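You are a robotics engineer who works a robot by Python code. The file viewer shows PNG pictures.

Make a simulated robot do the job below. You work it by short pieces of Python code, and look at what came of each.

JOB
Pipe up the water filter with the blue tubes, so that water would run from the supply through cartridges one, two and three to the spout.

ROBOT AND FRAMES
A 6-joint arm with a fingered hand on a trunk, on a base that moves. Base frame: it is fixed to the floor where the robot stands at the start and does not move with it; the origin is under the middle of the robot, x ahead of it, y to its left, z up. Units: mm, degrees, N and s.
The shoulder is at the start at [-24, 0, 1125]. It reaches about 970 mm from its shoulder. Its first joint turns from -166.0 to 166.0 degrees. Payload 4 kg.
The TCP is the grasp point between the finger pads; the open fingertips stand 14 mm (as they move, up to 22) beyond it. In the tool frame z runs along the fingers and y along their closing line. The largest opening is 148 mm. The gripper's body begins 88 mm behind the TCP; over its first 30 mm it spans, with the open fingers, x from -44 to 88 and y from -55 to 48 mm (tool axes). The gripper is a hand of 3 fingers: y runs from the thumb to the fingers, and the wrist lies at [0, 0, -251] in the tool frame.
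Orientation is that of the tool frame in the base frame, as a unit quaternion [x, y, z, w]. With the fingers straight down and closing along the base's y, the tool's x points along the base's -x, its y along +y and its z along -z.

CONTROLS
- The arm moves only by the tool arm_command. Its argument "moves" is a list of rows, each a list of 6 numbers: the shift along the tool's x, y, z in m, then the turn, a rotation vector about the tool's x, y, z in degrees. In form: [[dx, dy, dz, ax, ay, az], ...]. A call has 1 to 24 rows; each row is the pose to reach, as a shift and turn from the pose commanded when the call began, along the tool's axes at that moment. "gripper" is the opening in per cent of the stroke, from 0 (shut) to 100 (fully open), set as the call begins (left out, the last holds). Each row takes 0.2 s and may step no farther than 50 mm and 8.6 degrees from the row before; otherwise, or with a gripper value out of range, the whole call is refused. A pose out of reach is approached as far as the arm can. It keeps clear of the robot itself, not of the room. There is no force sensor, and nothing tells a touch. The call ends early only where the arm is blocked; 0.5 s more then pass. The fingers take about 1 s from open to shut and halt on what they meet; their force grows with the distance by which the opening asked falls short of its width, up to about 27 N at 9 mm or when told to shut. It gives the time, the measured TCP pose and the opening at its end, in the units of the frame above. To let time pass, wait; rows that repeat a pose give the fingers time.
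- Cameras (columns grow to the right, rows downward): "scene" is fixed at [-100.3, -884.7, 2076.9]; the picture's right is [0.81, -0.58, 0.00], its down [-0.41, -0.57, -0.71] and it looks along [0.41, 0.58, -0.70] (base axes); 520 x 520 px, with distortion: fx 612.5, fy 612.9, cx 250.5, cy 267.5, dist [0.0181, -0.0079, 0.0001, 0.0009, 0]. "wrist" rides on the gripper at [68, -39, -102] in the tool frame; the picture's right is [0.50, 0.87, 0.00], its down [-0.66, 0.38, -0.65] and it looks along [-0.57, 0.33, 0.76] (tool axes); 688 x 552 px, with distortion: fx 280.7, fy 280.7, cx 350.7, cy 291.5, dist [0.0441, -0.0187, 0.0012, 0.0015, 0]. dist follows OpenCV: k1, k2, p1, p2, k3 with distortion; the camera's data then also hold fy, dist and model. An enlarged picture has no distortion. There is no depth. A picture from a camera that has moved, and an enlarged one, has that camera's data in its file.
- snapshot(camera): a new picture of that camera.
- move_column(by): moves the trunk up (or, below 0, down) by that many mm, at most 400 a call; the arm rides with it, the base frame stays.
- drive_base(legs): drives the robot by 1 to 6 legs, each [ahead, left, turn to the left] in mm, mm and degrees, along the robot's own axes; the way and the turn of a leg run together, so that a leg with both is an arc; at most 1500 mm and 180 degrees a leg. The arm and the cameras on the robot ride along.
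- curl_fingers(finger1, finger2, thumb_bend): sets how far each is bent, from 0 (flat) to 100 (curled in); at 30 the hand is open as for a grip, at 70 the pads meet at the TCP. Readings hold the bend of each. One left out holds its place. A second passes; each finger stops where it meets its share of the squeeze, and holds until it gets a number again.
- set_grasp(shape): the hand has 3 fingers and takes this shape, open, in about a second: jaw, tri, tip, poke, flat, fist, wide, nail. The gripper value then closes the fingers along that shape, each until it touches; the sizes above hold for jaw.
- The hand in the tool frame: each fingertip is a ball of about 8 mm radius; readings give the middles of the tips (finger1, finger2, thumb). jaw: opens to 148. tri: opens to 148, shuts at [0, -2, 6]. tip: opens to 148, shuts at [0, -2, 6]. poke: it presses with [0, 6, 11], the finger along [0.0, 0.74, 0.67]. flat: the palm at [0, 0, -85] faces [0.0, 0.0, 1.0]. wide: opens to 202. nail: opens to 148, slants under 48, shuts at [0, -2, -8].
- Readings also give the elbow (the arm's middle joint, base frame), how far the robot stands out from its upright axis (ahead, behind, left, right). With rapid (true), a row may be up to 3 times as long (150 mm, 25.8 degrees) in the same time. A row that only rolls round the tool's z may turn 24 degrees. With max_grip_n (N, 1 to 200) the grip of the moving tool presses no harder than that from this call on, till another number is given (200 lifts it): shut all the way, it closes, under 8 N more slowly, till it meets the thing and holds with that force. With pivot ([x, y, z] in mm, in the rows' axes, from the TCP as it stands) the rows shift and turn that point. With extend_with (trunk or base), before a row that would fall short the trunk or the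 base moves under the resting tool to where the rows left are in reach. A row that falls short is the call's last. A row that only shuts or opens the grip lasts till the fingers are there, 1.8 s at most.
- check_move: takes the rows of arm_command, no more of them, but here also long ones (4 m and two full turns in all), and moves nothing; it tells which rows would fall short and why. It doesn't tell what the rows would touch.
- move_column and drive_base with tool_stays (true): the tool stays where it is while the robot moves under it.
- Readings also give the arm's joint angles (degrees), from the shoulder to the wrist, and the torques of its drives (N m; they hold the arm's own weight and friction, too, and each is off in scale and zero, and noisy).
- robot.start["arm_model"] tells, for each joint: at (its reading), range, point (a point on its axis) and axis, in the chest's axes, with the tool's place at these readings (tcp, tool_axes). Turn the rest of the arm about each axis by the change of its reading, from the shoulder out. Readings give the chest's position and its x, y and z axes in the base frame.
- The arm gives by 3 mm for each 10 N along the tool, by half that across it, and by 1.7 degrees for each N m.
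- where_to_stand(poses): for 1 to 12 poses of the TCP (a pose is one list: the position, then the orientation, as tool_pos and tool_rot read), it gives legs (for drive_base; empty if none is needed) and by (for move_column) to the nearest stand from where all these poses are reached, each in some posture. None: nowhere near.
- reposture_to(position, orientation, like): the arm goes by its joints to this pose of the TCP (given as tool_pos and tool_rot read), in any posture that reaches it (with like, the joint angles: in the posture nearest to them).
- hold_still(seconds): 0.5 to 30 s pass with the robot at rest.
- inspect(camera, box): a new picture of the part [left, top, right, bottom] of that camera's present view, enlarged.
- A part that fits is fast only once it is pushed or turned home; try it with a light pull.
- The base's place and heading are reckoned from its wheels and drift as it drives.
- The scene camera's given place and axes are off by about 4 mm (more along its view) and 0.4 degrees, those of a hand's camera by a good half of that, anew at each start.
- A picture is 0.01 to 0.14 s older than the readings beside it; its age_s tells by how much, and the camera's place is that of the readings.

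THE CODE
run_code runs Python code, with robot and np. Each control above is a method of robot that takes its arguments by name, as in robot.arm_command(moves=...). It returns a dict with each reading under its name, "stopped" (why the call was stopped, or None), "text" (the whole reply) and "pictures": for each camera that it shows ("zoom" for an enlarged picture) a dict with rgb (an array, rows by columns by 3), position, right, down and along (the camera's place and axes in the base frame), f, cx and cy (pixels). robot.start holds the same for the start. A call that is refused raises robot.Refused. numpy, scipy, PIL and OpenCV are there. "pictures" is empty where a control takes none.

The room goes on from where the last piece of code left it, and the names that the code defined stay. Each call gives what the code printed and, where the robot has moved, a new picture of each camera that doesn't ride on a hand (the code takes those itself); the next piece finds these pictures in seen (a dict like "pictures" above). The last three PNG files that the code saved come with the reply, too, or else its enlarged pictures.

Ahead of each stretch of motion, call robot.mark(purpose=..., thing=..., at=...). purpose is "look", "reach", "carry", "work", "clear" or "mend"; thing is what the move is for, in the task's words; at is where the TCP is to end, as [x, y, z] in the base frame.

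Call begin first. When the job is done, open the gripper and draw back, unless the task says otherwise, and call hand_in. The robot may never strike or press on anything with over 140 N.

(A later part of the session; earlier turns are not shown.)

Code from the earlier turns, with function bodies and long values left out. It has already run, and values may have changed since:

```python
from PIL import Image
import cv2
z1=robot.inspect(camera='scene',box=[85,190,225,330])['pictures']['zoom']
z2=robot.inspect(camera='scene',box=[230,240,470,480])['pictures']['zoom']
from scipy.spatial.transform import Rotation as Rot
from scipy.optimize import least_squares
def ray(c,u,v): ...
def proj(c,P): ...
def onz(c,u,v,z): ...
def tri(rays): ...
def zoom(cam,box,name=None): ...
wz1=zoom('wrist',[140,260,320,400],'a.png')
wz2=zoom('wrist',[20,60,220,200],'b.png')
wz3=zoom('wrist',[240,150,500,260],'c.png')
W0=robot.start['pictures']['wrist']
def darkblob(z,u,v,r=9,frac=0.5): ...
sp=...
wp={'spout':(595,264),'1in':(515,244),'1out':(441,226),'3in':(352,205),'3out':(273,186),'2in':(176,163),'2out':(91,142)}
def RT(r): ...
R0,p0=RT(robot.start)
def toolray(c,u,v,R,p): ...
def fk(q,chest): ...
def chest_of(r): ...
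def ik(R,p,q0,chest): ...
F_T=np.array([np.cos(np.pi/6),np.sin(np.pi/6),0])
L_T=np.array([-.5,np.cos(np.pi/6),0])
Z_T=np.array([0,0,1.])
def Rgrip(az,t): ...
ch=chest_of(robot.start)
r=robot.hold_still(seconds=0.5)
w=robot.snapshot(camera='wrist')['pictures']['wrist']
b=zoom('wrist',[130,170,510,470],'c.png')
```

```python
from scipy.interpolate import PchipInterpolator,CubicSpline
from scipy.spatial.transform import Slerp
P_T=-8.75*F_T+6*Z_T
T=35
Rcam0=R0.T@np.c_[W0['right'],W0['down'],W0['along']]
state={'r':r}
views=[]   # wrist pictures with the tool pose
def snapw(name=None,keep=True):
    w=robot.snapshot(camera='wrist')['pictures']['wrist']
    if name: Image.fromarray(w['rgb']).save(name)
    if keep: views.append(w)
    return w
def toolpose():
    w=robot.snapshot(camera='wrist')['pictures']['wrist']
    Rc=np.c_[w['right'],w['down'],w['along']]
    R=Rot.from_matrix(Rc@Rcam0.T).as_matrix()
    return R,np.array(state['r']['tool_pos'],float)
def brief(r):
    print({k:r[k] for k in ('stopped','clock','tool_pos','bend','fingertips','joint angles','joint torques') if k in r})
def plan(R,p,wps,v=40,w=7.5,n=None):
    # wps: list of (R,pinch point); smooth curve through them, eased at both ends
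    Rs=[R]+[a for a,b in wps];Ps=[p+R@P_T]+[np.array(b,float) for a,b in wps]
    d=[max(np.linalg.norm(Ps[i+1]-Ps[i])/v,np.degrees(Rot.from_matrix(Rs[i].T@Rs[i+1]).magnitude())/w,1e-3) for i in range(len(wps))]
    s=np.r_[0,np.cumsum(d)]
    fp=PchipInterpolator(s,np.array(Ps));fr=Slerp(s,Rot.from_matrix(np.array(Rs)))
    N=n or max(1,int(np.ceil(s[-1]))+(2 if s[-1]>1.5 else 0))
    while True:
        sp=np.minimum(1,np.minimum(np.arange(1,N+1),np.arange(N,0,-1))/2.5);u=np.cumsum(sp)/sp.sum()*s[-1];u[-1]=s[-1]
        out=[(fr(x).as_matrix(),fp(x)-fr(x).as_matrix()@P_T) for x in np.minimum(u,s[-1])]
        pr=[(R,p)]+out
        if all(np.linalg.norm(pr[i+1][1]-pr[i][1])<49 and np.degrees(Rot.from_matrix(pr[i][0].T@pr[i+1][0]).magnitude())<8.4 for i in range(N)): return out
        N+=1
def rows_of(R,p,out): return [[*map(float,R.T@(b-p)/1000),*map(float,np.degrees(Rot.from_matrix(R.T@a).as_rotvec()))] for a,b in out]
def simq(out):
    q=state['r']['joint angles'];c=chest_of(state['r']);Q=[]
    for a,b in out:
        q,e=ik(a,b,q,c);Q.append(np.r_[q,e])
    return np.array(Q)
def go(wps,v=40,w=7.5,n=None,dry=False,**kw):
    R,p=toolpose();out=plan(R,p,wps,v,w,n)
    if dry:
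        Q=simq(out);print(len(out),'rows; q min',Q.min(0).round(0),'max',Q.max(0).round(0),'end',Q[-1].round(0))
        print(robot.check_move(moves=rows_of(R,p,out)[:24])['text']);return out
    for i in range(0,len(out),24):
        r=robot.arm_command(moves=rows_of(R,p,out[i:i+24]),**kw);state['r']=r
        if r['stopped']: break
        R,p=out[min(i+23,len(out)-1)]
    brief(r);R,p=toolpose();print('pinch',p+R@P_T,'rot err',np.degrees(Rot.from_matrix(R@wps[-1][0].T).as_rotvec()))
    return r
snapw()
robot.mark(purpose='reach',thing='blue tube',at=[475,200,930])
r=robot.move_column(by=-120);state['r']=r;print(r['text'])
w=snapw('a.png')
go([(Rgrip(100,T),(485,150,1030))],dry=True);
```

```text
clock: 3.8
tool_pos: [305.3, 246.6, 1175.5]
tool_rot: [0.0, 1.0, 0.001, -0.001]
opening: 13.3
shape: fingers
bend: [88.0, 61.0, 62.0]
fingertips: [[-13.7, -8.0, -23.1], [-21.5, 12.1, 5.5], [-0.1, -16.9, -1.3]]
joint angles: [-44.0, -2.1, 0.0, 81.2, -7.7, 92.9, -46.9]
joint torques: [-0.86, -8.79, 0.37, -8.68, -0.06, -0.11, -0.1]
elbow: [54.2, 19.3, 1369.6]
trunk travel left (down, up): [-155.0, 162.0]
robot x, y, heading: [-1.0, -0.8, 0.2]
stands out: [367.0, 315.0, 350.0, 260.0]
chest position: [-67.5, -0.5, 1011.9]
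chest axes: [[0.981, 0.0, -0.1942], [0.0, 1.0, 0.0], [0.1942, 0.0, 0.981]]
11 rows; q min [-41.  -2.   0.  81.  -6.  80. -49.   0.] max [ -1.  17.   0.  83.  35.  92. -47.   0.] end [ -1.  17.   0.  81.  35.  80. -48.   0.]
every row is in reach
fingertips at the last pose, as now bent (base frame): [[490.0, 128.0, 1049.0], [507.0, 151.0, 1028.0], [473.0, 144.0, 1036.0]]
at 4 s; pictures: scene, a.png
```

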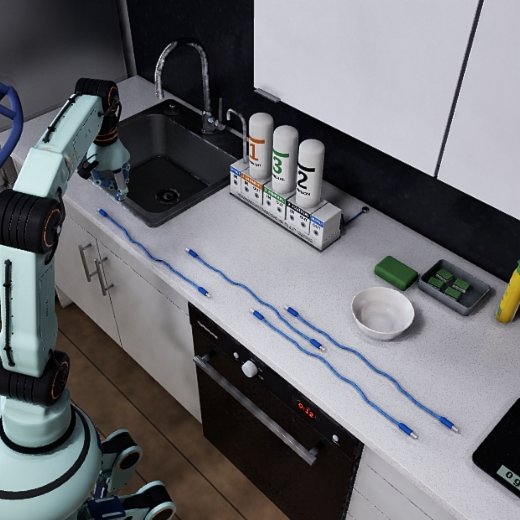

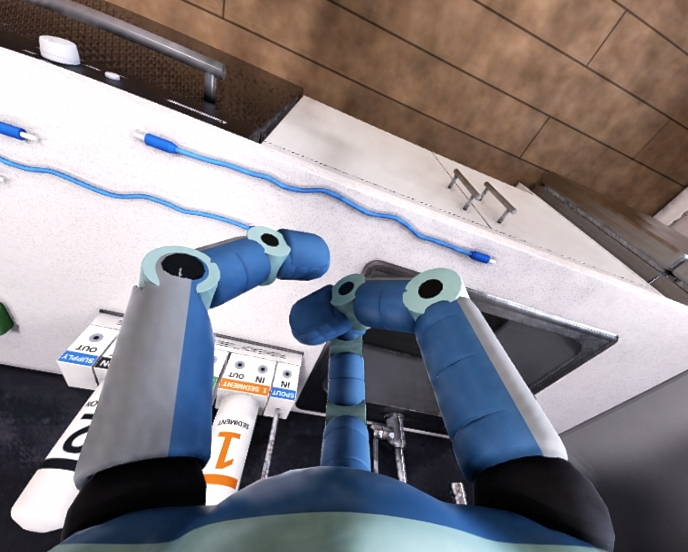

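```python
ZV={}
def zooms(tag,cam,pts,half=57):
    # 6x zooms round the given world points
    c=robot.snapshot(camera=cam)['pictures'][cam];H,W=c['rgb'].shape[:2];out=[]
    for P in pts:
        u,v=proj(c,P)[0];hw=half if cam=='wrist' else 43.5;hh=hw*H/W
        u=np.clip(u,hw,W-hw);v=np.clip(v,hh,H-hh)
        out.append(zoom(cam,[round(u-hw),round(v-hh),round(u+hw),round(v+hh)]))
    ZV[tag]=out;return out
v1=[zoom('wrist',[200,320,315,412]),zoom('wrist',[40,290,155,382]),zoom('wrist',[100,100,215,192]),zoom('wrist',[425,215,540,307]),zoom('wrist',[0,95,115,187])]
go([(Rgrip(100,T),(485,160,1030))])
w=snapw('a.png')
```

```text
{'stopped': None, 'clock': 6.4, 'tool_pos': [484.1, 164.5, 1038.3], 'bend': [88.0, 61.0, 62.0], 'fingertips': [[-13.7, -8.0, -23.1], [-21.5, 12.1, 5.5], [-0.1, -16.9, -1.3]], 'joint angles': [-2.7, 16.5, 0.0, 81.0, 34.7, 78.7, -46.7], 'joint torques': [0.07, -16.0, 0.53, -8.71, 0.64, 0.19, -0.06]}
pinch [ 484.76  160.8  1028.38] rot err [-0.19 -0.05  0.04]
at 6 s; pictures: scene, a.png
```

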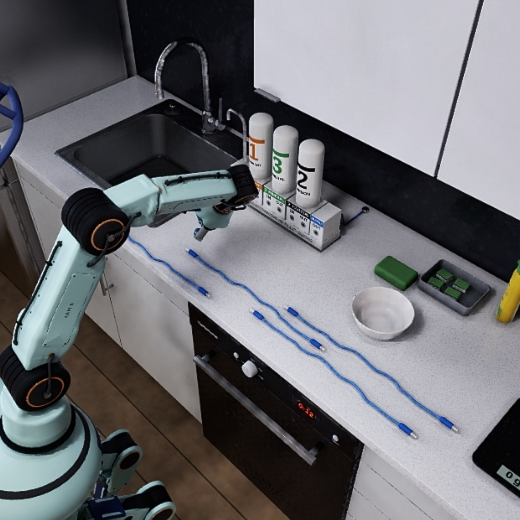

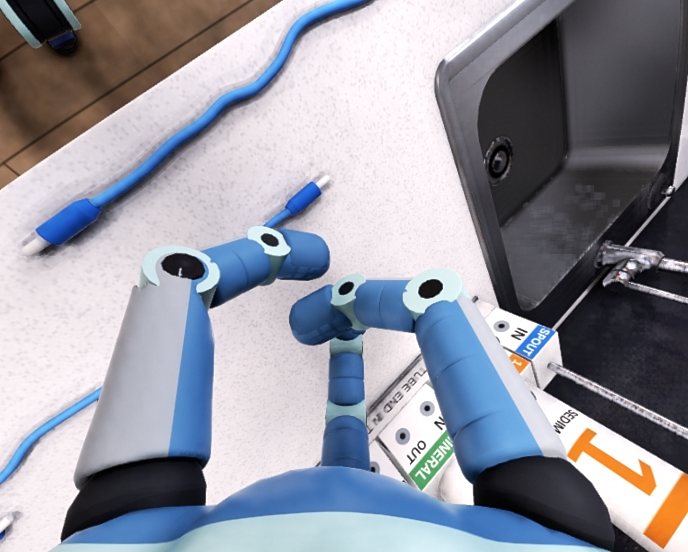

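```python
v2=[zoom('wrist',[245,150,360,242]),zoom('wrist',[5,180,120,272]),zoom('wrist',[360,375,475,467]),zoom('wrist',[450,290,565,382])]
def sheet(zs,name,cols=2):
    ims=[z['rgb'] if isinstance(z,dict) else z for z in zs];h=max(i.shape[0] for i in ims);w_=max(i.shape[1] for i in ims)
    rows=(len(ims)+cols-1)//cols;o=np.zeros((rows*h,cols*w_,3),np.uint8)
    for k,i in enumerate(ims): o[k//cols*h:k//cols*h+i.shape[0],k%cols*w_:k%cols*w_+i.shape[1]]=i
    Image.fromarray(o).save(name)
sheet(v2,'a.png');sheet(v1[:4],'b.png');print(v2[0]['rgb'].shape,v2[0]['f'])
```

```text
(548, 688, 3) 1687.6
at 6 s; pictures: a.png, b.png
```

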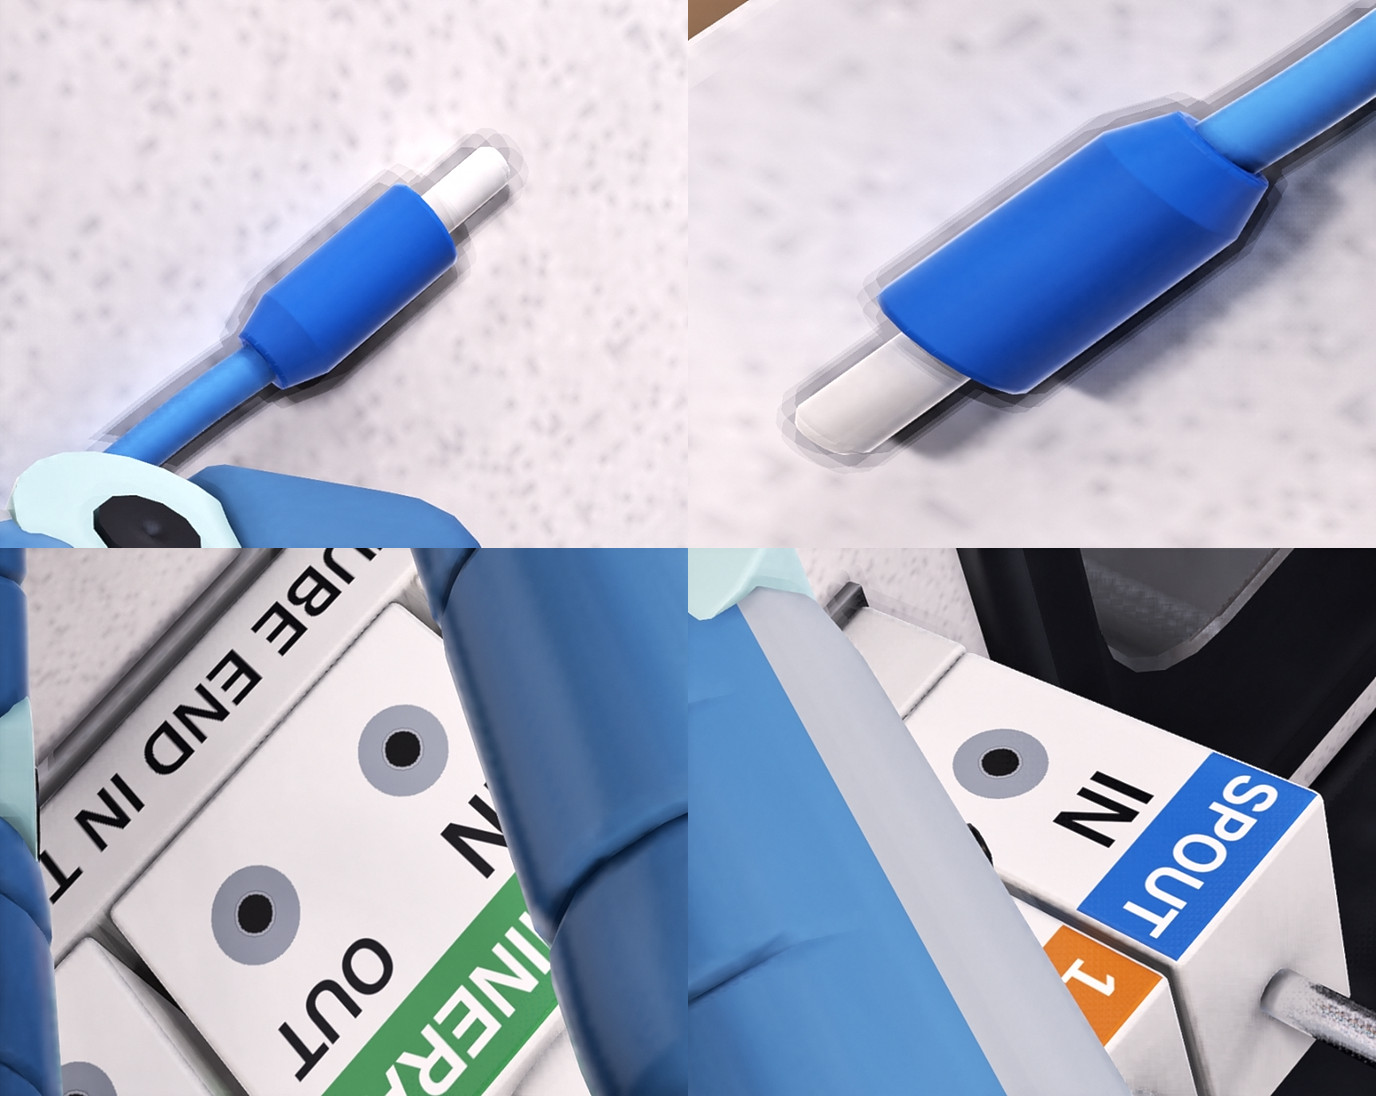

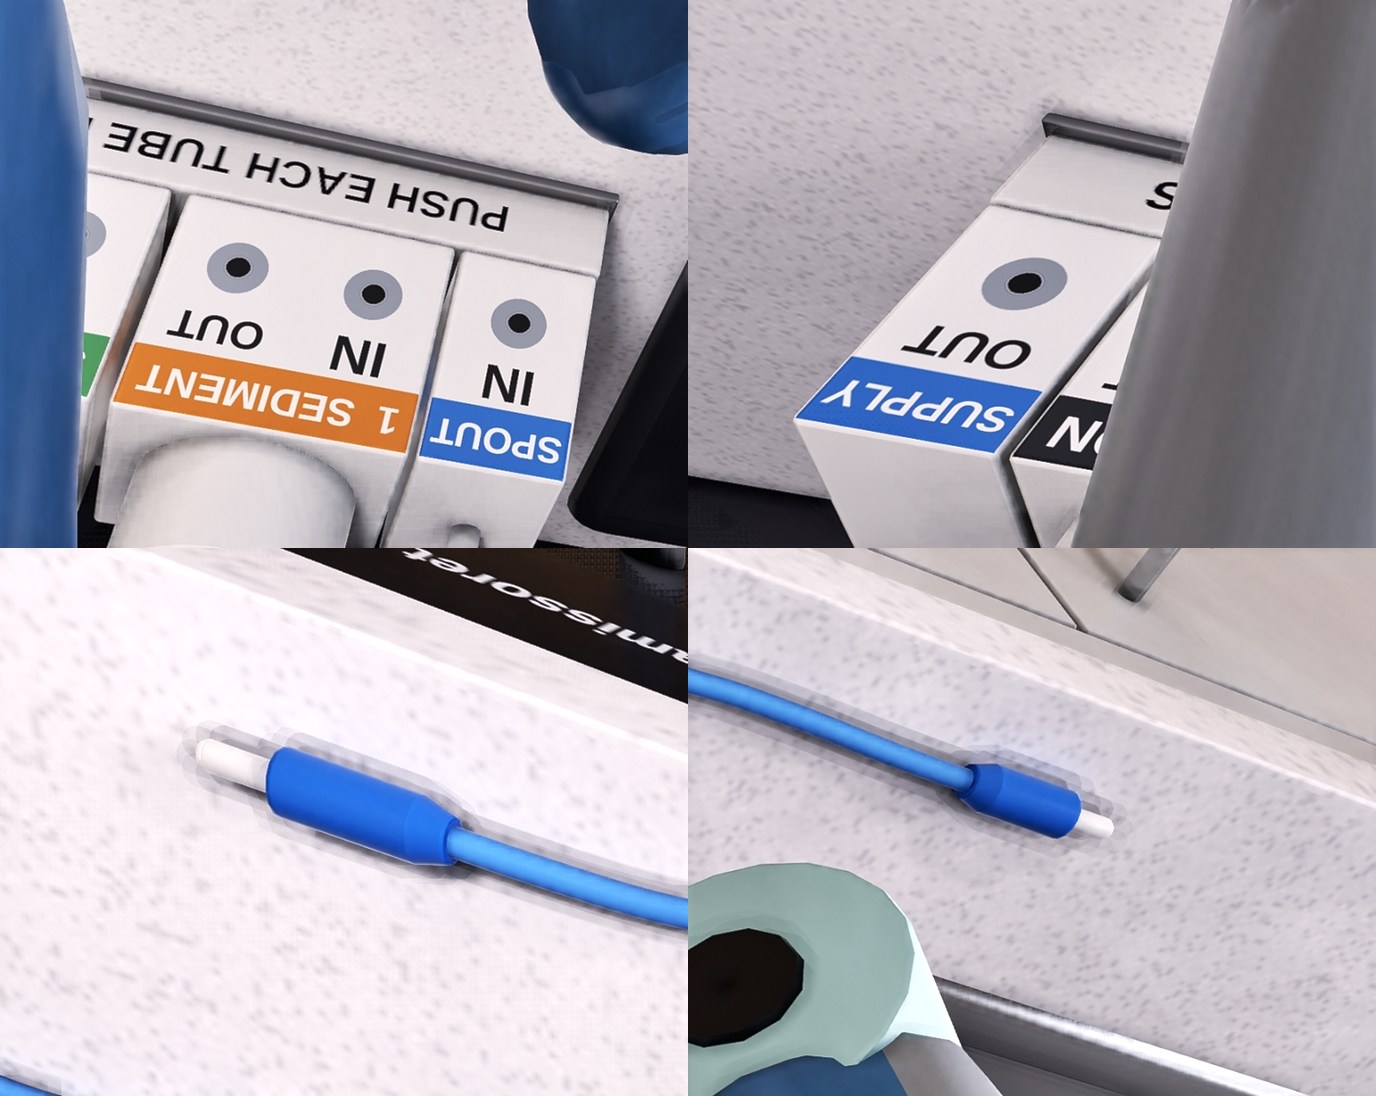

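```python
OBS=[]  # (cam, picture-meta, u, v, name)
def meta(z): return {k:v for k,v in z.items() if k!='rgb'}
def addport(cam,z,u,v,name,r=12):
    u,v=darkblob(z,u,v,r);OBS.append((cam,meta(z),u,v,name));return u,v
for k,(z,u,v) in sp.items(): addport('s',z,u,v,k,10)
for k,(u,v) in wp.items(): addport('w',wz1,u,v,k,10)
for z,u,v,k,rr in [(v1[0],518,323,'spout',18),(v1[0],373,294,'1in',18),(v1[0],238,267,'1out',18),(v1[1],1024-688,283,'supply',20),(v2[2],402,749-548,'3in',30),(v2[2],255,914-548,'3out',30),(v2[3],1000-688,762-548,'spout',26)]:
    print(k,addport('w',z,u,v,k,rr))
CAL={'w':np.zeros(6),'s':np.zeros(6)}
def corr(c,cam,cal=None):
    x=(cal or CAL)[cam];Rc=np.c_[c['right'],c['down'],c['along']];Rc=Rot.from_matrix(Rc).as_matrix()
    R2=Rc@Rot.from_rotvec(np.radians(x[3:])).as_matrix();d=dict(c)
    d['position']=np.array(c['position'])+Rc@x[:3];d['right'],d['down'],d['along']=R2.T;return d
def pj(c,P):
    P=np.atleast_2d(P)-c['position'];zc=P@c['along']
    return np.c_[c['cx']+c['f']*(P@c['right'])/zc,c['cy']+c['f']*(P@c['down'])/zc]
def blue_edge(z,seed,thr=0.53):
    im=cv2.GaussianBlur(z['rgb'],(0,0),0.8).astype(float);R_,G,B=im[...,0],im[...,1],im[...,2]
    m=((B-R_)>0.5*B)&(B>35)
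    m&=(G<thr*B)
    m=cv2.morphologyEx(m.astype(np.uint8),cv2.MORPH_OPEN,np.ones((3,3),np.uint8))
    n,lab=cv2.connectedComponents(m);l=lab[int(seed[1]),int(seed[0])]
    if l==0: raise Exception('seed off')
    cs,_=cv2.findContours((lab==l).astype(np.uint8),cv2.RETR_EXTERNAL,cv2.CHAIN_APPROX_NONE)
    return max(cs,key=len)[:,0,:].astype(float)
def show(z,pts=None,polys=(),dots=()):
    im=z['rgb'].copy()
    if pts is not None:
        for u,v in pts: im[int(v),int(u)]=(255,255,0)
    for pl in polys: cv2.polylines(im,[np.round(pl*16).astype(np.int32)],True,(255,0,0),1,cv2.LINE_AA,4)
    for u,v in dots: cv2.drawMarker(im,(int(round(u)),int(round(v))),(0,255,0),cv2.MARKER_CROSS,9,1)
    return im
print(v2[0]['rgb'][280,350],v2[0]['rgb'][250,330],v2[0]['rgb'][410,190],v2[0]['rgb'][520,350])
E=[(v2[0],(350,280)),(v2[1],(380,260)),(v1[2],(350,255)),(v1[3],(340,252))]
sheet([show(z,blue_edge(z,s)) for z,s in E],'a.png')
```

```text
spout (np.float64(518.8152648087392), np.float64(322.80808426770506))
1in (np.float64(373.16749531793454), np.float64(293.79376616427356))
1out (np.float64(237.85791212005492), np.float64(266.92067364332894))
supply (np.float64(336.31175645152587), np.float64(282.6922891663292))
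3in (np.float64(402.253201711546), np.float64(200.5998060663412))
3out (np.float64(254.68235244604432), np.float64(365.23601466875857))
spout (np.float64(311.99019110965605), np.float64(213.93462533806365))
[ 40 113 227] [ 57 127 235] [ 79 154 236] [ 89 143 204]
at 6 s; pictures: a.png
```

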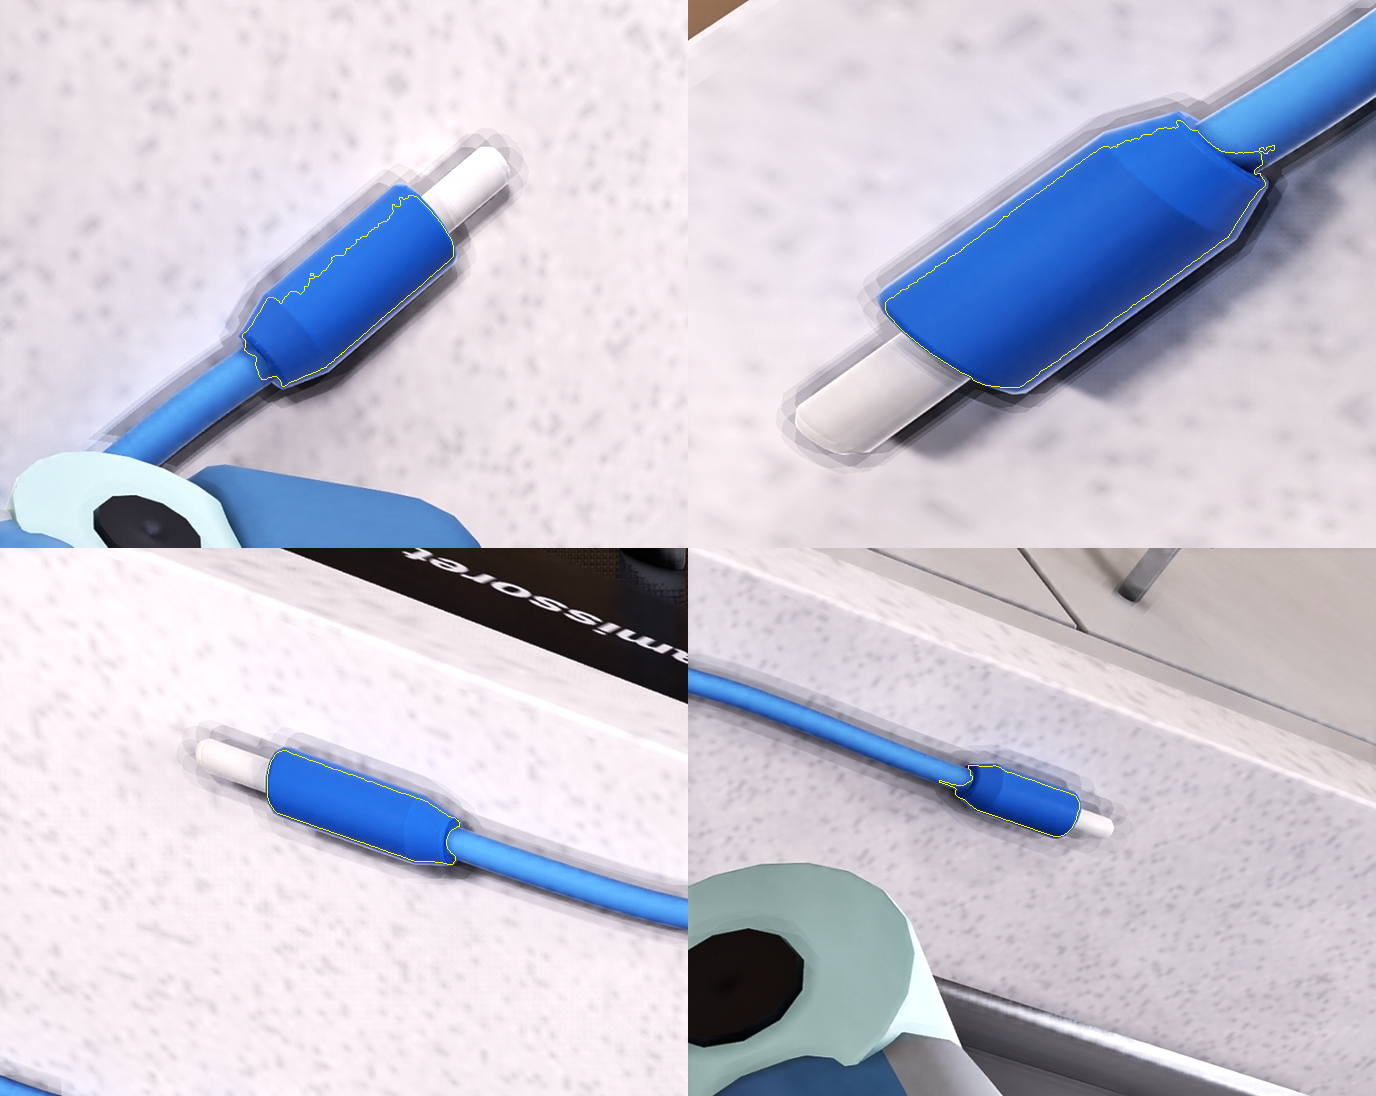

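```python
from scipy.ndimage import map_coordinates
from scipy.spatial import ConvexHull
DIM=dict(r=7.0,L=24.0,Lt=6.0,rt=5.0,rs=3.2,Ls=16.0)
def dirv(az,el): az,el=np.radians([az,el]);return np.array([np.cos(el)*np.cos(az),np.cos(el)*np.sin(az),np.sin(el)])
def circ(P,n,r,N=72):
    a=np.cross(n,[0,0,1.]);a/=np.linalg.norm(a);b=np.cross(n,a);t=np.linspace(0,2*np.pi,N,endpoint=False)
    return P+r*(np.outer(np.cos(t),a)+np.outer(np.sin(t),b))
def hull(c,x,D=None,stem=False):
    D=D or DIM;P=np.array(x[:3]);n=dirv(x[3],x[4])   # P: centre of the sleeve's front face
    if stem: X=np.r_[circ(P,n,D['rs']),circ(P+n*D['Ls'],n,D['rs'])]
    else: X=np.r_[circ(P-n*.5,n,D['r']),circ(P,n,D['r']-.5),circ(P-n*D['L'],n,D['r']),circ(P-n*(D['L']+D['Lt']),n,D['rt'])]
    q=pj(c,X);h=ConvexHull(q);return q[h.vertices],h.equations
def sdist(eq,pts): return (pts@eq[:,:2].T+eq[:,2]).max(1)
def blueness(z):
    if 'bl' not in z:
        im=cv2.GaussianBlur(z['rgb'],(0,0),0.7).astype(np.float32);z['bl']=(im[...,2]-im[...,0])/(im[...,2]+12);z['gb']=im[...,1]/(im[...,2]+1)
    return z['bl']
def edges(z,c,x,w=10,step=3,gbmax=0.62):
    bl=blueness(z);poly,eq=hull(c,x);poly=np.r_[poly,poly[:1]];s=np.r_[0,np.cumsum(np.linalg.norm(np.diff(poly,axis=0),axis=1))]
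    ss=np.arange(0,s[-1],step);Q=np.c_[np.interp(ss,s,poly[:,0]),np.interp(ss,s,poly[:,1])];out=[]
    t=np.arange(-w-3,w+3.01,.5);H,W=bl.shape
    for q in Q:
        n=eq[np.argmax(eq[:,:2]@q+eq[:,2]),:2];L=q+np.outer(t,n)
        if L.min()<0 or L[:,0].max()>W-1 or L[:,1].max()>H-1: continue
        pr=map_coordinates(bl,[L[:,1],L[:,0]],order=1)
        if pr[:3].mean()<.55 or map_coordinates(z['gb'],[L[:1,1],L[:1,0]],order=1)[0]>gbmax: continue
        k=np.argmax(pr<.36)
        if k==0 or k>len(t)-5 or pr[k+2:k+8].min()>.25: continue
        out.append(q+n*(t[k-1]+.5*(pr[k-1]-.36)/(pr[k-1]-pr[k])))
    return np.array(out).reshape(-1,2)
def fit_sleeve(vs,x0,zfix=None,ws=(25,12,6,5),prior=None,verbose=True):
    x=np.array(x0,float);cs=[corr(meta2(z),cam) for cam,z in vs]
    for w_ in ws:
        Es=[edges(z,c,x,w_ if cam=='w' else max(4,w_/2),3 if cam=='w' else 1.5) for (cam,z),c in zip(vs,cs)]
        def f(y):
            res=[sdist(hull(c,y)[1],e)*.5 for c,e in zip(cs,Es) if len(e)]
            if zfix is not None: res.append([(y[2]-zfix)*30,y[4]*10])
            if prior is not None: res.append(prior(y))
            res.append((y-x0)*0.01)
            return np.concatenate(res)
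        x=least_squares(f,x,loss='soft_l1',f_scale=.6,diff_step=None,x_scale=1).x
    if verbose: print('sleeve',x,[(len(e),round(float(np.std(sdist(hull(c,x)[1],e))),2),round(float(np.mean(sdist(hull(c,x)[1],e))),2)) for c,e in zip(cs,Es) if len(e)])
    ims=[show(z,e,[hull(c,x)[0],hull(c,x,stem=True)[0]]) for (cam,z),c,e in zip(vs,cs,Es)]
    return x,Es,ims
def meta2(z): return {k:v for k,v in z.items() if k not in('rgb','bl','gb')}
meta=meta2
PT={}
def bundle(SL=(),fitdim=False):
    names=sorted({o[4] for o in OBS});
    for k in names:
        if k not in PT: PT[k]=tri([ray(corr(o[1],o[0]),o[2],o[3]) for o in OBS if o[4]==k])[0]
    dk=['r','L','Lt','rt']
    x0=np.r_[CAL['w'],CAL['s'],np.concatenate([PT[k] for k in names]),[DIM[k] for k in dk],np.concatenate([s['x'] for s in SL]) if SL else []]
    def un(x):
        cal={'w':x[:6],'s':x[6:12]};P={k:x[12+3*i:15+3*i] for i,k in enumerate(names)};j=12+3*len(names)
        D=dict(DIM);
        if fitdim: D.update(zip(dk,x[j:j+4]))
        return cal,P,D,x[j+4:].reshape(-1,5)
    def f(x):
        cal,P,D,XS=un(x);res=[cal['w']/[2,2,2.5,.25,.25,.25],cal['s']/[4,4,8,.4,.4,.4]]
        for cam,z,u,v,k in OBS:
            c=corr(z,cam,cal);d=(P[k]-c['position'])@c['along'];res.append((pj(c,P[k])[0]-[u,v])/c['f']*d/(.3 if cam=='w' else .4))
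        pk=[k for k in names if k in sp];Z=np.array([P[k][2] for k in pk]);res.append((Z-Z.mean())/.1)
        XY=np.array([P[k][:2] for k in pk]);XY=XY-XY.mean(0);dv=P['spout'][:2]-P['supply'][:2];dv/=np.linalg.norm(dv);res.append(XY@[dv[1],-dv[0]]/.1)
        for s,xs in zip(SL,XS):
            for (cam,z),e in zip(s['v'],s['e']):
                if len(e)==0: continue
                c=corr(meta2(z),cam,cal);d=(xs[:3]-c['position'])@c['along'];res.append(sdist(hull(c,xs,D)[1],e)/c['f']*d/.15/np.sqrt(len(e)/8))
            res.append([xs[4]/.5,(xs[2]-XS[:,2].mean())/.2])
        return np.concatenate(res)
    s=least_squares(f,x0,loss='soft_l1',f_scale=2);cal,P,D,XS=un(s.x);CAL.update(cal);PT.update(P);DIM.update(D)
    for sl,xs in zip(SL,XS): sl['x']=xs
    print('cost',round(s.cost,1),'n',len(s.fun),CAL,{k:round(v,2) for k,v in DIM.items()})
    return s
s=bundle()
for k in sp: print(k,PT[k])
cw=lambda z:corr(meta2(z),'w');cs_=lambda z:corr(meta2(z),'s')
print(tri([ray(cw(v2[1]),945-688,335),ray(cw(v1[2]),276,232)]),tri([ray(cw(v2[0]),424,223),ray(cw(wz3),118,260)]))
```

```text
cost 4.4 n 72 {'w': array([ 1.15,  1.63,  0.46, -0.01,  0.1 ,  0.28]), 's': array([ 0.85,  2.76, -9.14, -0.44, -0.1 ,  0.18])} {'r': 7.0, 'L': 24.0, 'Lt': 6.0, 'rt': 5.0, 'rs': 3.2, 'Ls': 16.0}
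spout [716.19 343.82 963.79]
1in [723.61 297.03 963.77]
1out [730.24 255.29 963.77]
3in [738.   206.51 963.79]
3out [744.63 164.74 963.8 ]
2in [752.35 116.18 963.8 ]
2out [758.97  74.49 963.8 ]
supply [766.35  28.02 963.76]
(array([420.91,  51.2 , 918.46]), [0.059181387351189545, 0.05918138735129995]) (array([469.89, 211.78, 917.47]), [0.02248404705765901, 0.022484047057585745])
at 6 s; pictures: none, as the robot has not moved
```

```python
SL={}
SL['B_L']={'v':[('w',v2[0]),('w',wz3),('s',z1)],'x':[469.9,211.8,917.5,100,0]}
SL['A_R']={'v':[('w',v2[1]),('w',v1[2]),('w',wz2),('s',z1)],'x':[420.9,51.2,917.5,-79,0]}
P=onz(cw(v1[3]),1074-688,817-548,917.5);print(P)
SL['A_L']={'v':[('w',v1[3]),('w',wz3),('s',z1)],'x':[*P,100,0]}
P=onz(cw(wz2),262,223,917.5);print(P)
SL['C_L']={'v':[('w',wz2),('w',v1[4]),('s',z2)],'x':[*P,100,0]}
P=onz(cw(wz2),160,340,917.5);print(P)
SL['D_L']={'v':[('w',wz2),('s',z2)],'x':[*P,102,0]}
for it in range(2):
    ims=[]
    for k,s_ in SL.items():
        s_['x'],s_['e'],im=fit_sleeve(s_['v'],s_['x'],zfix=917.5 if it==0 else SL['B_L']['x'][2],ws=(12,6,5));ims.append(im[0])
    bundle(list(SL.values()),True)
for k in SL: print(k,SL[k]['x'])
for k in sp: print(k,PT[k])
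ims=[]
for k in ('B_L','A_R'):
    s_=SL[k];ims+=[show(z,e,[hull(corr(meta2(z),cam),s_['x'])[0],hull(corr(meta2(z),cam),s_['x'],stem=True)[0]]) for (cam,z),e in list(zip(s_['v'],s_['e']))[:2]]
sheet(ims,'a.png')
```

```text
[345.19 519.56 917.5 ]
[485.02 -71.25 917.5 ]
[ 561.52 -112.19  917.5 ]
sleeve [470.62 212.02 917.49  99.7    0.03] [(114, 0.91, -0.34), (42, 1.53, -0.75), (68, 1.0, -0.84)]
sleeve [420.93  50.42 916.07 -84.15   0.68] [(117, 1.34, -0.0), (147, 2.25, -3.07), (71, 1.41, -1.24), (72, 1.7, -1.25)]
sleeve [346.26 516.32 917.5   98.9   -0.01] [(102, 1.15, -2.06), (39, 0.64, -0.59), (61, 1.07, -0.84)]
sleeve [484.83 -71.11 917.49  99.84   0.02] [(75, 0.94, -1.31), (121, 1.61, -2.99), (45, 1.39, -0.63)]
sleeve [ 561.26 -112.07  917.5   100.09    0.02] [(68, 0.58, -1.41), (44, 1.4, -0.64)]
cost 169.8 n 1268 {'w': array([ 0.65,  0.46, -0.64, -0.  ,  0.2 ,  0.16]), 's': array([ 4.63,  3.93, -6.55, -0.38, -0.3 ,  0.08])} {'r': np.float64(6.36), 'L': np.float64(24.38), 'Lt': np.float64(9.59), 'rt': np.float64(2.88), 'rs': 3.2, 'Ls': 16.0}
sleeve [468.48 212.54 916.84  99.98   0.01] [(188, 0.85, -0.73), (44, 0.8, -0.15), (69, 0.51, 0.05)]
sleeve [420.68  50.53 916.82 -80.64   0.05] [(202, 0.97, -0.19), (159, 0.58, -0.31), (73, 0.4, 0.13), (65, 1.31, -0.21)]
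sleeve [344.11 516.16 916.84  99.8    0.01] [(102, 0.69, 0.18), (40, 0.45, 0.14), (62, 0.53, 0.15)]
sleeve [484.79 -71.41 916.84  98.9   -0.  ] [(75, 0.86, 0.25), (119, 0.29, -0.09), (48, 0.9, 0.12)]
sleeve [ 561.55 -113.16  916.84   99.19    0.  ] [(68, 0.87, -0.08), (46, 0.28, 0.08)]
cost 148.8 n 1442 {'w': array([ 0.95,  0.55, -0.33, -0.01,  0.18,  0.18]), 's': array([ 3.35,  2.78, -7.52, -0.42, -0.25,  0.1 ])} {'r': np.float64(6.35), 'L': np.float64(24.07), 'Lt': np.float64(17.13), 'rt': np.float64(0.89), 'rs': 3.2, 'Ls': 16.0}
B_L [468.99 212.74 916.51  99.62  -0.2 ]
A_R [420.86  50.66 916.42 -80.78  -0.06]
A_L [344.54 516.54 916.43 100.01   0.53]
C_L [485.34 -71.83 916.07  98.72   0.3 ]
D_L [ 561.87 -112.86  916.22   99.33    0.41]
spout [712.87 343.41 965.35]
1in [720.4  296.87 965.33]
1out [727.12 255.31 965.33]
3in [734.98 206.76 965.37]
3out [741.71 165.19 965.37]
2in [749.55 116.71 965.36]
2out [756.26  75.17 965.36]
supply [763.72  29.01 965.29]
at 6 s; pictures: a.png
```

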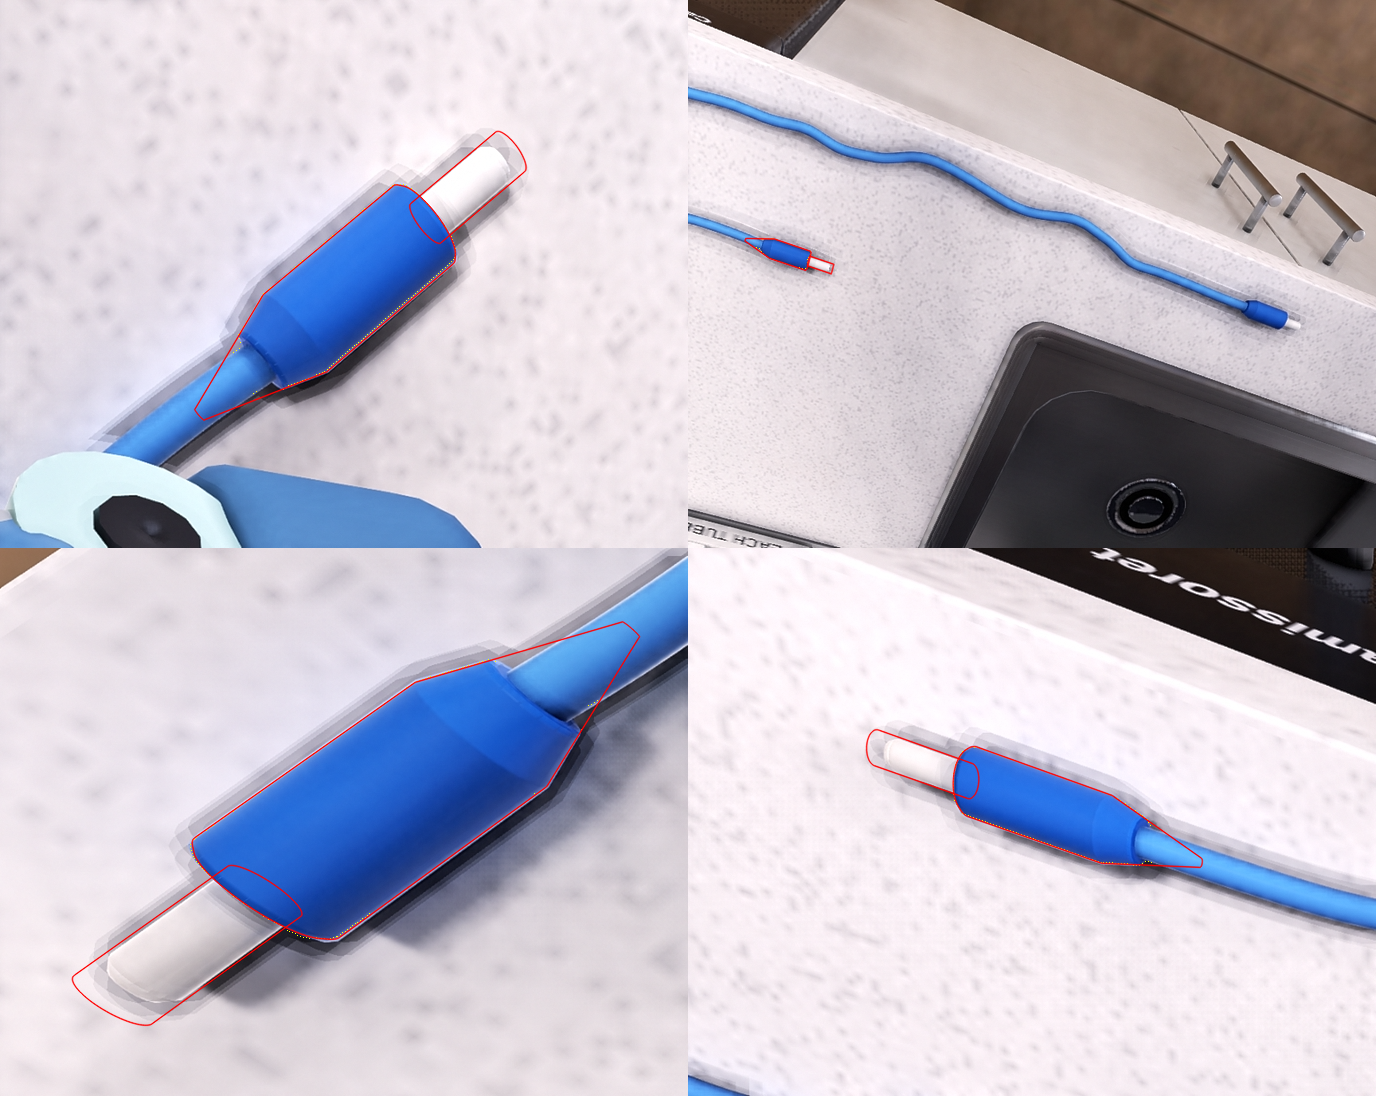

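```python
DIM.update(r=6.4,L=24.0,Lt=6.0,rt=4.45,rs=3.15,Ls=14.0)
for k,s_ in SL.items():
    s_['x'],s_['e'],im=fit_sleeve(s_['v'],s_['x'],zfix=916.5,ws=(6,5),verbose=False)
bundle(list(SL.values()))
for k in SL: print(k,SL[k]['x'])
print(PT['3in'])
r=robot.curl_fingers(thumb_bend=60);state['r']=r;brief(r)
w=snapw('a.png')
```

```text
cost 163.2 n 1403 {'w': array([ 0.5 ,  0.38, -0.44, -0.  ,  0.22,  0.18]), 's': array([ 3.44,  1.64, -6.73, -0.46, -0.27,  0.11])} {'r': 6.4, 'L': 24.0, 'Lt': 6.0, 'rt': 4.45, 'rs': 3.15, 'Ls': 14.0}
B_L [468.55 212.34 916.93  99.87  -0.08]
A_R [420.63  50.72 916.62 -80.76   0.07]
A_L [344.2  516.01 916.78 100.33   1.28]
C_L [484.99 -71.87 916.37  98.88   0.04]
D_L [ 561.35 -113.01  916.61   99.97    0.43]
[734.46 206.68 965.44]
{'stopped': None, 'clock': 7.2, 'tool_pos': [483.7, 164.2, 1039.1], 'bend': [88.0, 61.0, 61.0], 'fingertips': [[-13.7, -8.0, -23.1], [-21.5, 12.1, 5.5], [0.5, -19.2, -0.5]], 'joint angles': [-2.7, 16.4, 0.0, 81.2, 34.6, 78.5, -46.8], 'joint torques': [-0.16, -15.16, 0.2, -8.94, 0.64, 0.24, 0.02]}
at 7 s; pictures: scene, a.png
```

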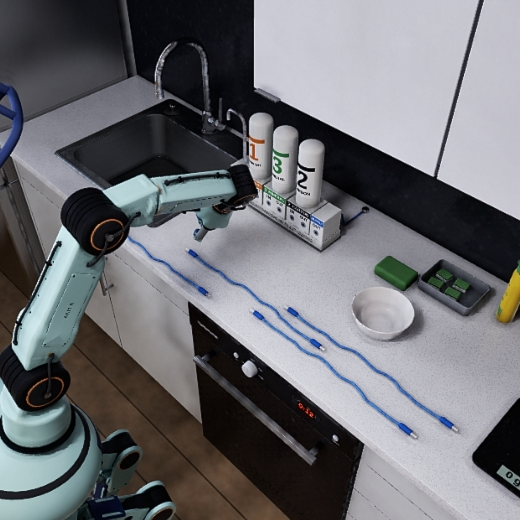

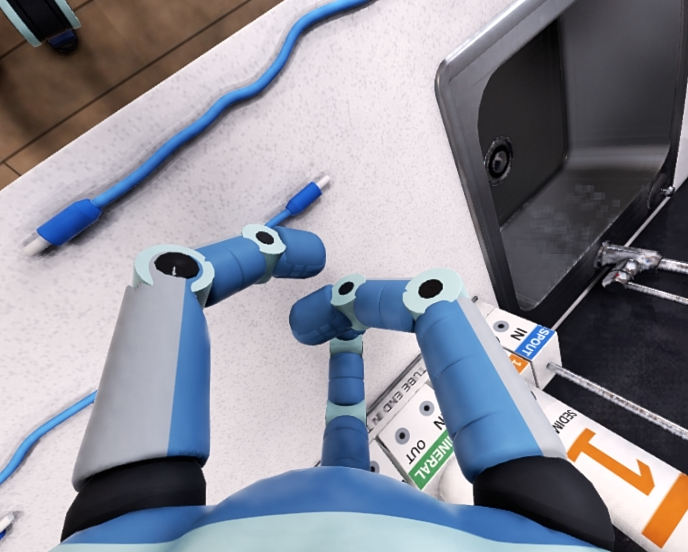

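```python
r=robot.curl_fingers(finger1=80);state['r']=r;brief(r)
w=snapw('a.png')
```

```text
{'stopped': None, 'clock': 8.5, 'tool_pos': [483.7, 164.2, 1039.0], 'bend': [80.0, 61.0, 60.0], 'fingertips': [[-6.4, -5.5, -9.3], [-21.5, 12.1, 5.5], [0.6, -19.8, 1.1]], 'joint angles': [-2.7, 16.4, 0.0, 81.2, 34.6, 78.5, -46.8], 'joint torques': [-0.39, -15.48, 0.27, -8.73, 0.64, 0.24, 0.01]}
at 8 s; pictures: scene, a.png
```

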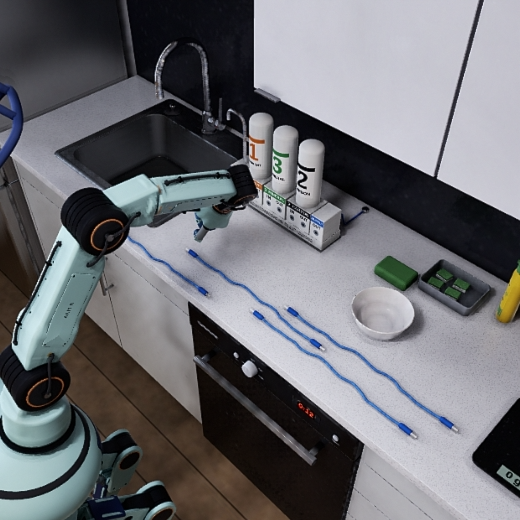

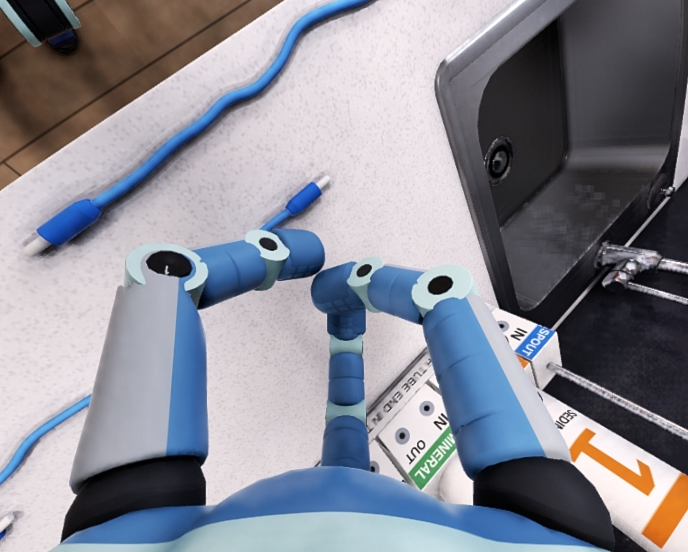

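```python
r=robot.curl_fingers(finger1=61,thumb_bend=88);state['r']=r;brief(r)
w=snapw('a.png')
```

```text
{'stopped': None, 'clock': 9.8, 'tool_pos': [483.7, 164.2, 1039.0], 'bend': [61.0, 61.0, 93.0], 'fingertips': [[20.9, 11.7, 5.6], [-21.5, 12.1, 5.5], [0.0, 18.8, -18.6]], 'joint angles': [-2.7, 16.4, 0.0, 81.2, 34.6, 78.5, -46.8], 'joint torques': [0.11, -15.53, 0.09, -8.92, 0.59, 0.22, -0.04]}
at 10 s; pictures: scene, a.png
```

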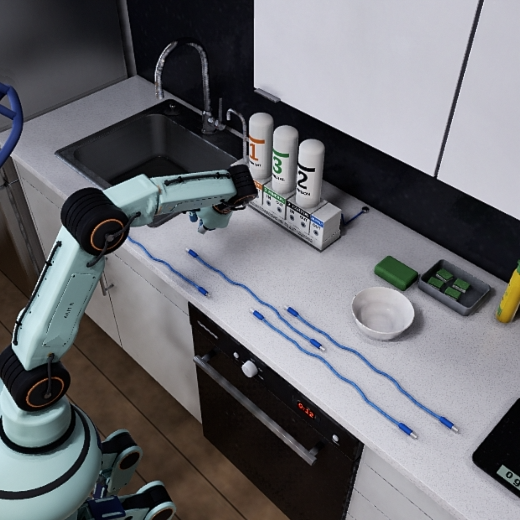

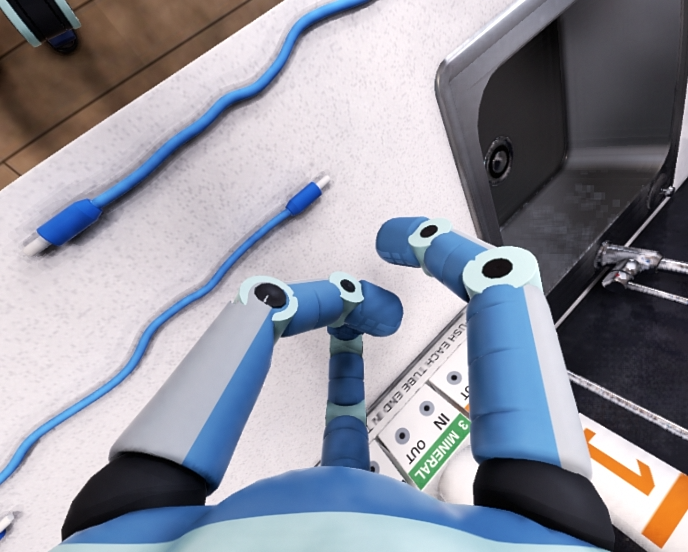

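```python
R,p=toolpose();wc=corr(meta2(w),'w')
for u,v in [(269,294),(348,286)]:
    o,d=toolray(wc,u,v,R,p);print('thumb',o+d*(9.5-o[0])/d[0])
for u,v in [(496,269),(429,231)]:
    o,d=toolray(wc,u,v,R,p);P=o+d*(-9.5-o@L_T)/(d@L_T);print('f1',P@F_T,P[2])
def Rg(az,t,sg):   # sg=-1: thumb ahead, +1: thumb behind
    n=dirv(az,0);up=np.array([0,0,1.]);s,c=np.sin(np.radians(t)),np.cos(np.radians(t))
    z=s*n-c*up;y=sg*(c*n+s*up);return np.c_[np.cross(y,z),y,z]
c2=chest_of(state['r'])
for t,sg in [(30,-1),(25,-1),(15,1)]:
    print(t,sg)
    for nm,az,p_ in [('B_L',100,(471,197,920)),('C_L',100,(487,-87,920)),('D_L',100,(564,-128,920)),('A_L',100,(346,500,920)),('spout',9,(697,341,968)),('1in',9,(705,294,968)),('3in',9,(719,204,968)),('2out',9,(741,73,968)),('supply',9,(748,26,968)),('B_R',-76,(550,-230,920)),('AR',-81,(418,66,920))]:
        q0=[0,20,0,90,np.clip(az-9,-30,30),50,(-70 if sg<0 else 110)-(az-9)]
        q,e=ik(Rg(az,t,sg),np.array(p_,float),q0,c2);print('  ',nm,q.round(0),round(e,1))
```

```text
thumb [  9.5  -32.37 -40.46]
thumb [  9.5   -5.91 -20.99]
f1 50.89683133686472 -41.08050665932492
f1 39.34529736435831 -9.725740243193869
30 -1
   B_L [  -9.   21.    0.   93.   33.   61. -290.] 0.0
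   C_L [  22.   29.    0.   80.   30.   80. -313.] 0.0
   D_L [  23.   45.    0.   50.   29.   93. -307.] 0.0
   A_L [ -45.   26.    0.   88.   25.   43. -253.] 0.0
   spout [ -30.   51.    0.   31.  -17.   60. -156.] 0.0
   1in [ -26.   45.    0.   41.  -15.   55. -160.] 0.0
   3in [ -17.   40.    0.   51.   -9.   49. -169.] 0.0
   2out [  -5.   39.    0.   52.    2.   48. -185.] 0.0
   supply [  -1.   40.    0.   49.    5.   50. -191.] 0.0
   B_R [ 12.  26.   0.  85. -33.  50. -96.] 0.0
   AR [-25.  14.   0. 106. -38.  65. -53.] 0.0
25 -1
   B_L [ -11.   20.    0.   92.   27.   59. -284.] 0.0
   C_L [  21.   26.    0.   82.   26.   76. -311.] 0.0
   D_L [  22.   42.    0.   54.   25.   88. -306.] 0.0
   A_L [ -47.   28.    0.   85.   17.   46. -245.] 0.0
   spout [ -29.   59.    0.   12.  -14.   74. -161.] 6.3
   1in [ -25.   54.    0.   21.  -12.   70. -164.] 0.0
   3in [ -17.   45.    0.   39.   -7.   61. -171.] 0.0
   2out [  -5.   44.    0.   40.    1.   60. -184.] 0.0
   supply [  -1.   46.    0.   37.    4.   62. -189.] 0.0
   B_R [  14.   26.    0.   82.  -25.   52. -103.] 0.0
   AR [-23.  12.   0. 106. -33.  62. -57.] 0.0
15 1
   B_L [-16.  20.   0.  91.  14.  58. -92.] 0.0
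   C_L [  17.   23.    0.   86.   18.   69. -124.] 0.0
   D_L [  19.   37.    0.   60.   17.   80. -122.] 0.0
   A_L [-51.  31.   0.  78.   4.  55. -52.] 0.0
   spout [-28.  59.   0.  12. -10.  77.  18.] 32.3
   1in [-24.  58.   0.  12.  -8.  79.  14.] 24.9
   3in [-17.  58.   0.  12.  -5.  81.   7.] 15.1
   2out [-5. 57.  0. 12. -0. 82. -4.] 13.9
   supply [-1. 57.  0. 12.  2. 81. -8.] 16.5
   B_R [ 17.  29.   0.  75. -11.  58.  64.] 0.0
   AR [-18.  10.   0. 107. -22.  57. 111.] 0.0
at 10 s; pictures: none, as the robot has not moved
```

```python
S=corr(meta2(seen['scene']),'s')
z=zoom('scene',[60,380,200,520],'a.png');z3=zoom('wrist',[0,0,140,110],'b.png')
for zz in (0,100,300,400): print(zz,onz(S,128,455,zz),onz(S,172,497,zz))
print('floor line',onz(S,205,437,0),onz(S,100,335,0),'oven handle',onz(S,200,362,760),onz(S,312,455,760))
print('counter edge',onz(S,100,218,910),onz(S,380,452,910),'wall',onz(S,420,225,910))
for zz in (1300,1350,1400): print(zz,onz(S,254,88,zz),onz(S,437,175,zz))
```

```text
0 [165.46 280.73   0.  ] [217.47  49.04   0.  ]
100 [152.65 224.38 100.  ] [202.16   3.83 100.  ]
300 [127.04 111.69 300.  ] [171.55 -86.59 300.  ]
400 [114.24  55.34 400.  ] [ 156.25 -131.8   400.  ]
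floor line [435.21 177.99   0.  ] [326.49 856.28   0.  ] oven handle [345.92 -19.51 760.  ] [ 417.83 -396.64  760.  ]
counter edge [331.18 494.4  910.  ] [ 477.94 -529.04  910.  ] wall [1072.05  -75.51  910.  ]
1300 [ 729.15  270.71 1300.  ] [ 828.41 -255.44 1300.  ]
1350 [ 675.97  196.25 1350.  ] [ 768.87 -296.19 1350.  ]
1400 [ 622.79  121.79 1400.  ] [ 709.33 -336.94 1400.  ]
at 10 s; pictures: a.png, b.png
```

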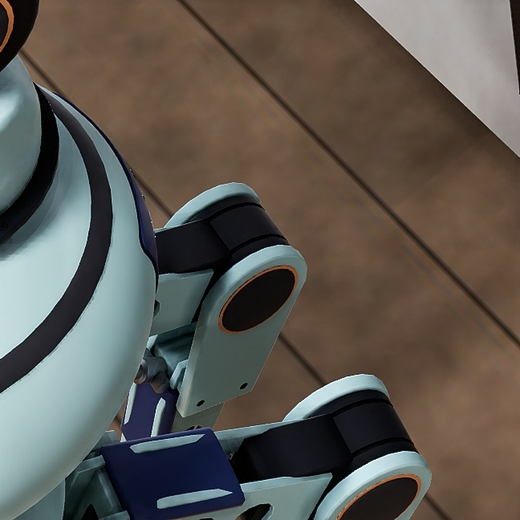

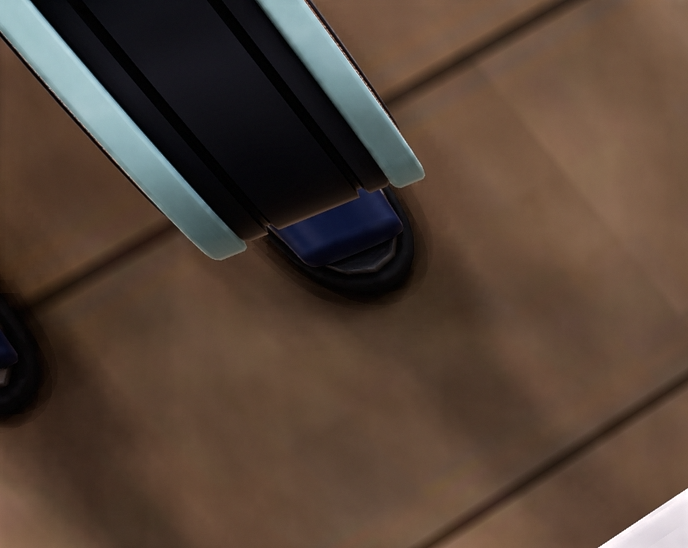

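```python
robot.mark(purpose='reach',thing='blue tube',at=[471,197,920])
r=robot.drive_base(legs=[[100,0,0]],tool_stays=True);state['r']=r;print(r['text'])
w=snapw('a.png')
```

```text
clock: 12.7
tool_pos: [481.5, 165.3, 1038.7]
tool_rot: [0.403, 0.865, 0.246, -0.171]
opening: 18.9
shape: fingers
bend: [61.0, 61.0, 90.0]
fingertips: [[20.9, 11.7, 5.6], [-21.5, 12.1, 5.5], [0.3, 19.4, -18.2]]
joint angles: [-3.4, 1.6, 0.0, 103.4, 35.9, 72.0, -50.6]
joint torques: [-0.28, -10.69, 0.2, -8.88, 0.61, 0.28, 0.02]
elbow: [179.4, 4.3, 1361.0]
trunk travel left (down, up): [-155.0, 162.0]
robot x, y, heading: [96.8, -0.4, 0.2]
stands out: [458.0, 315.0, 350.0, 260.0]
chest position: [30.0, 0.1, 1012.2]
chest axes: [[0.981, 0.0018, -0.1942], [-0.0019, 1.0, 0.0], [0.1942, 0.0004, 0.981]]
at 13 s; pictures: scene, a.png
```

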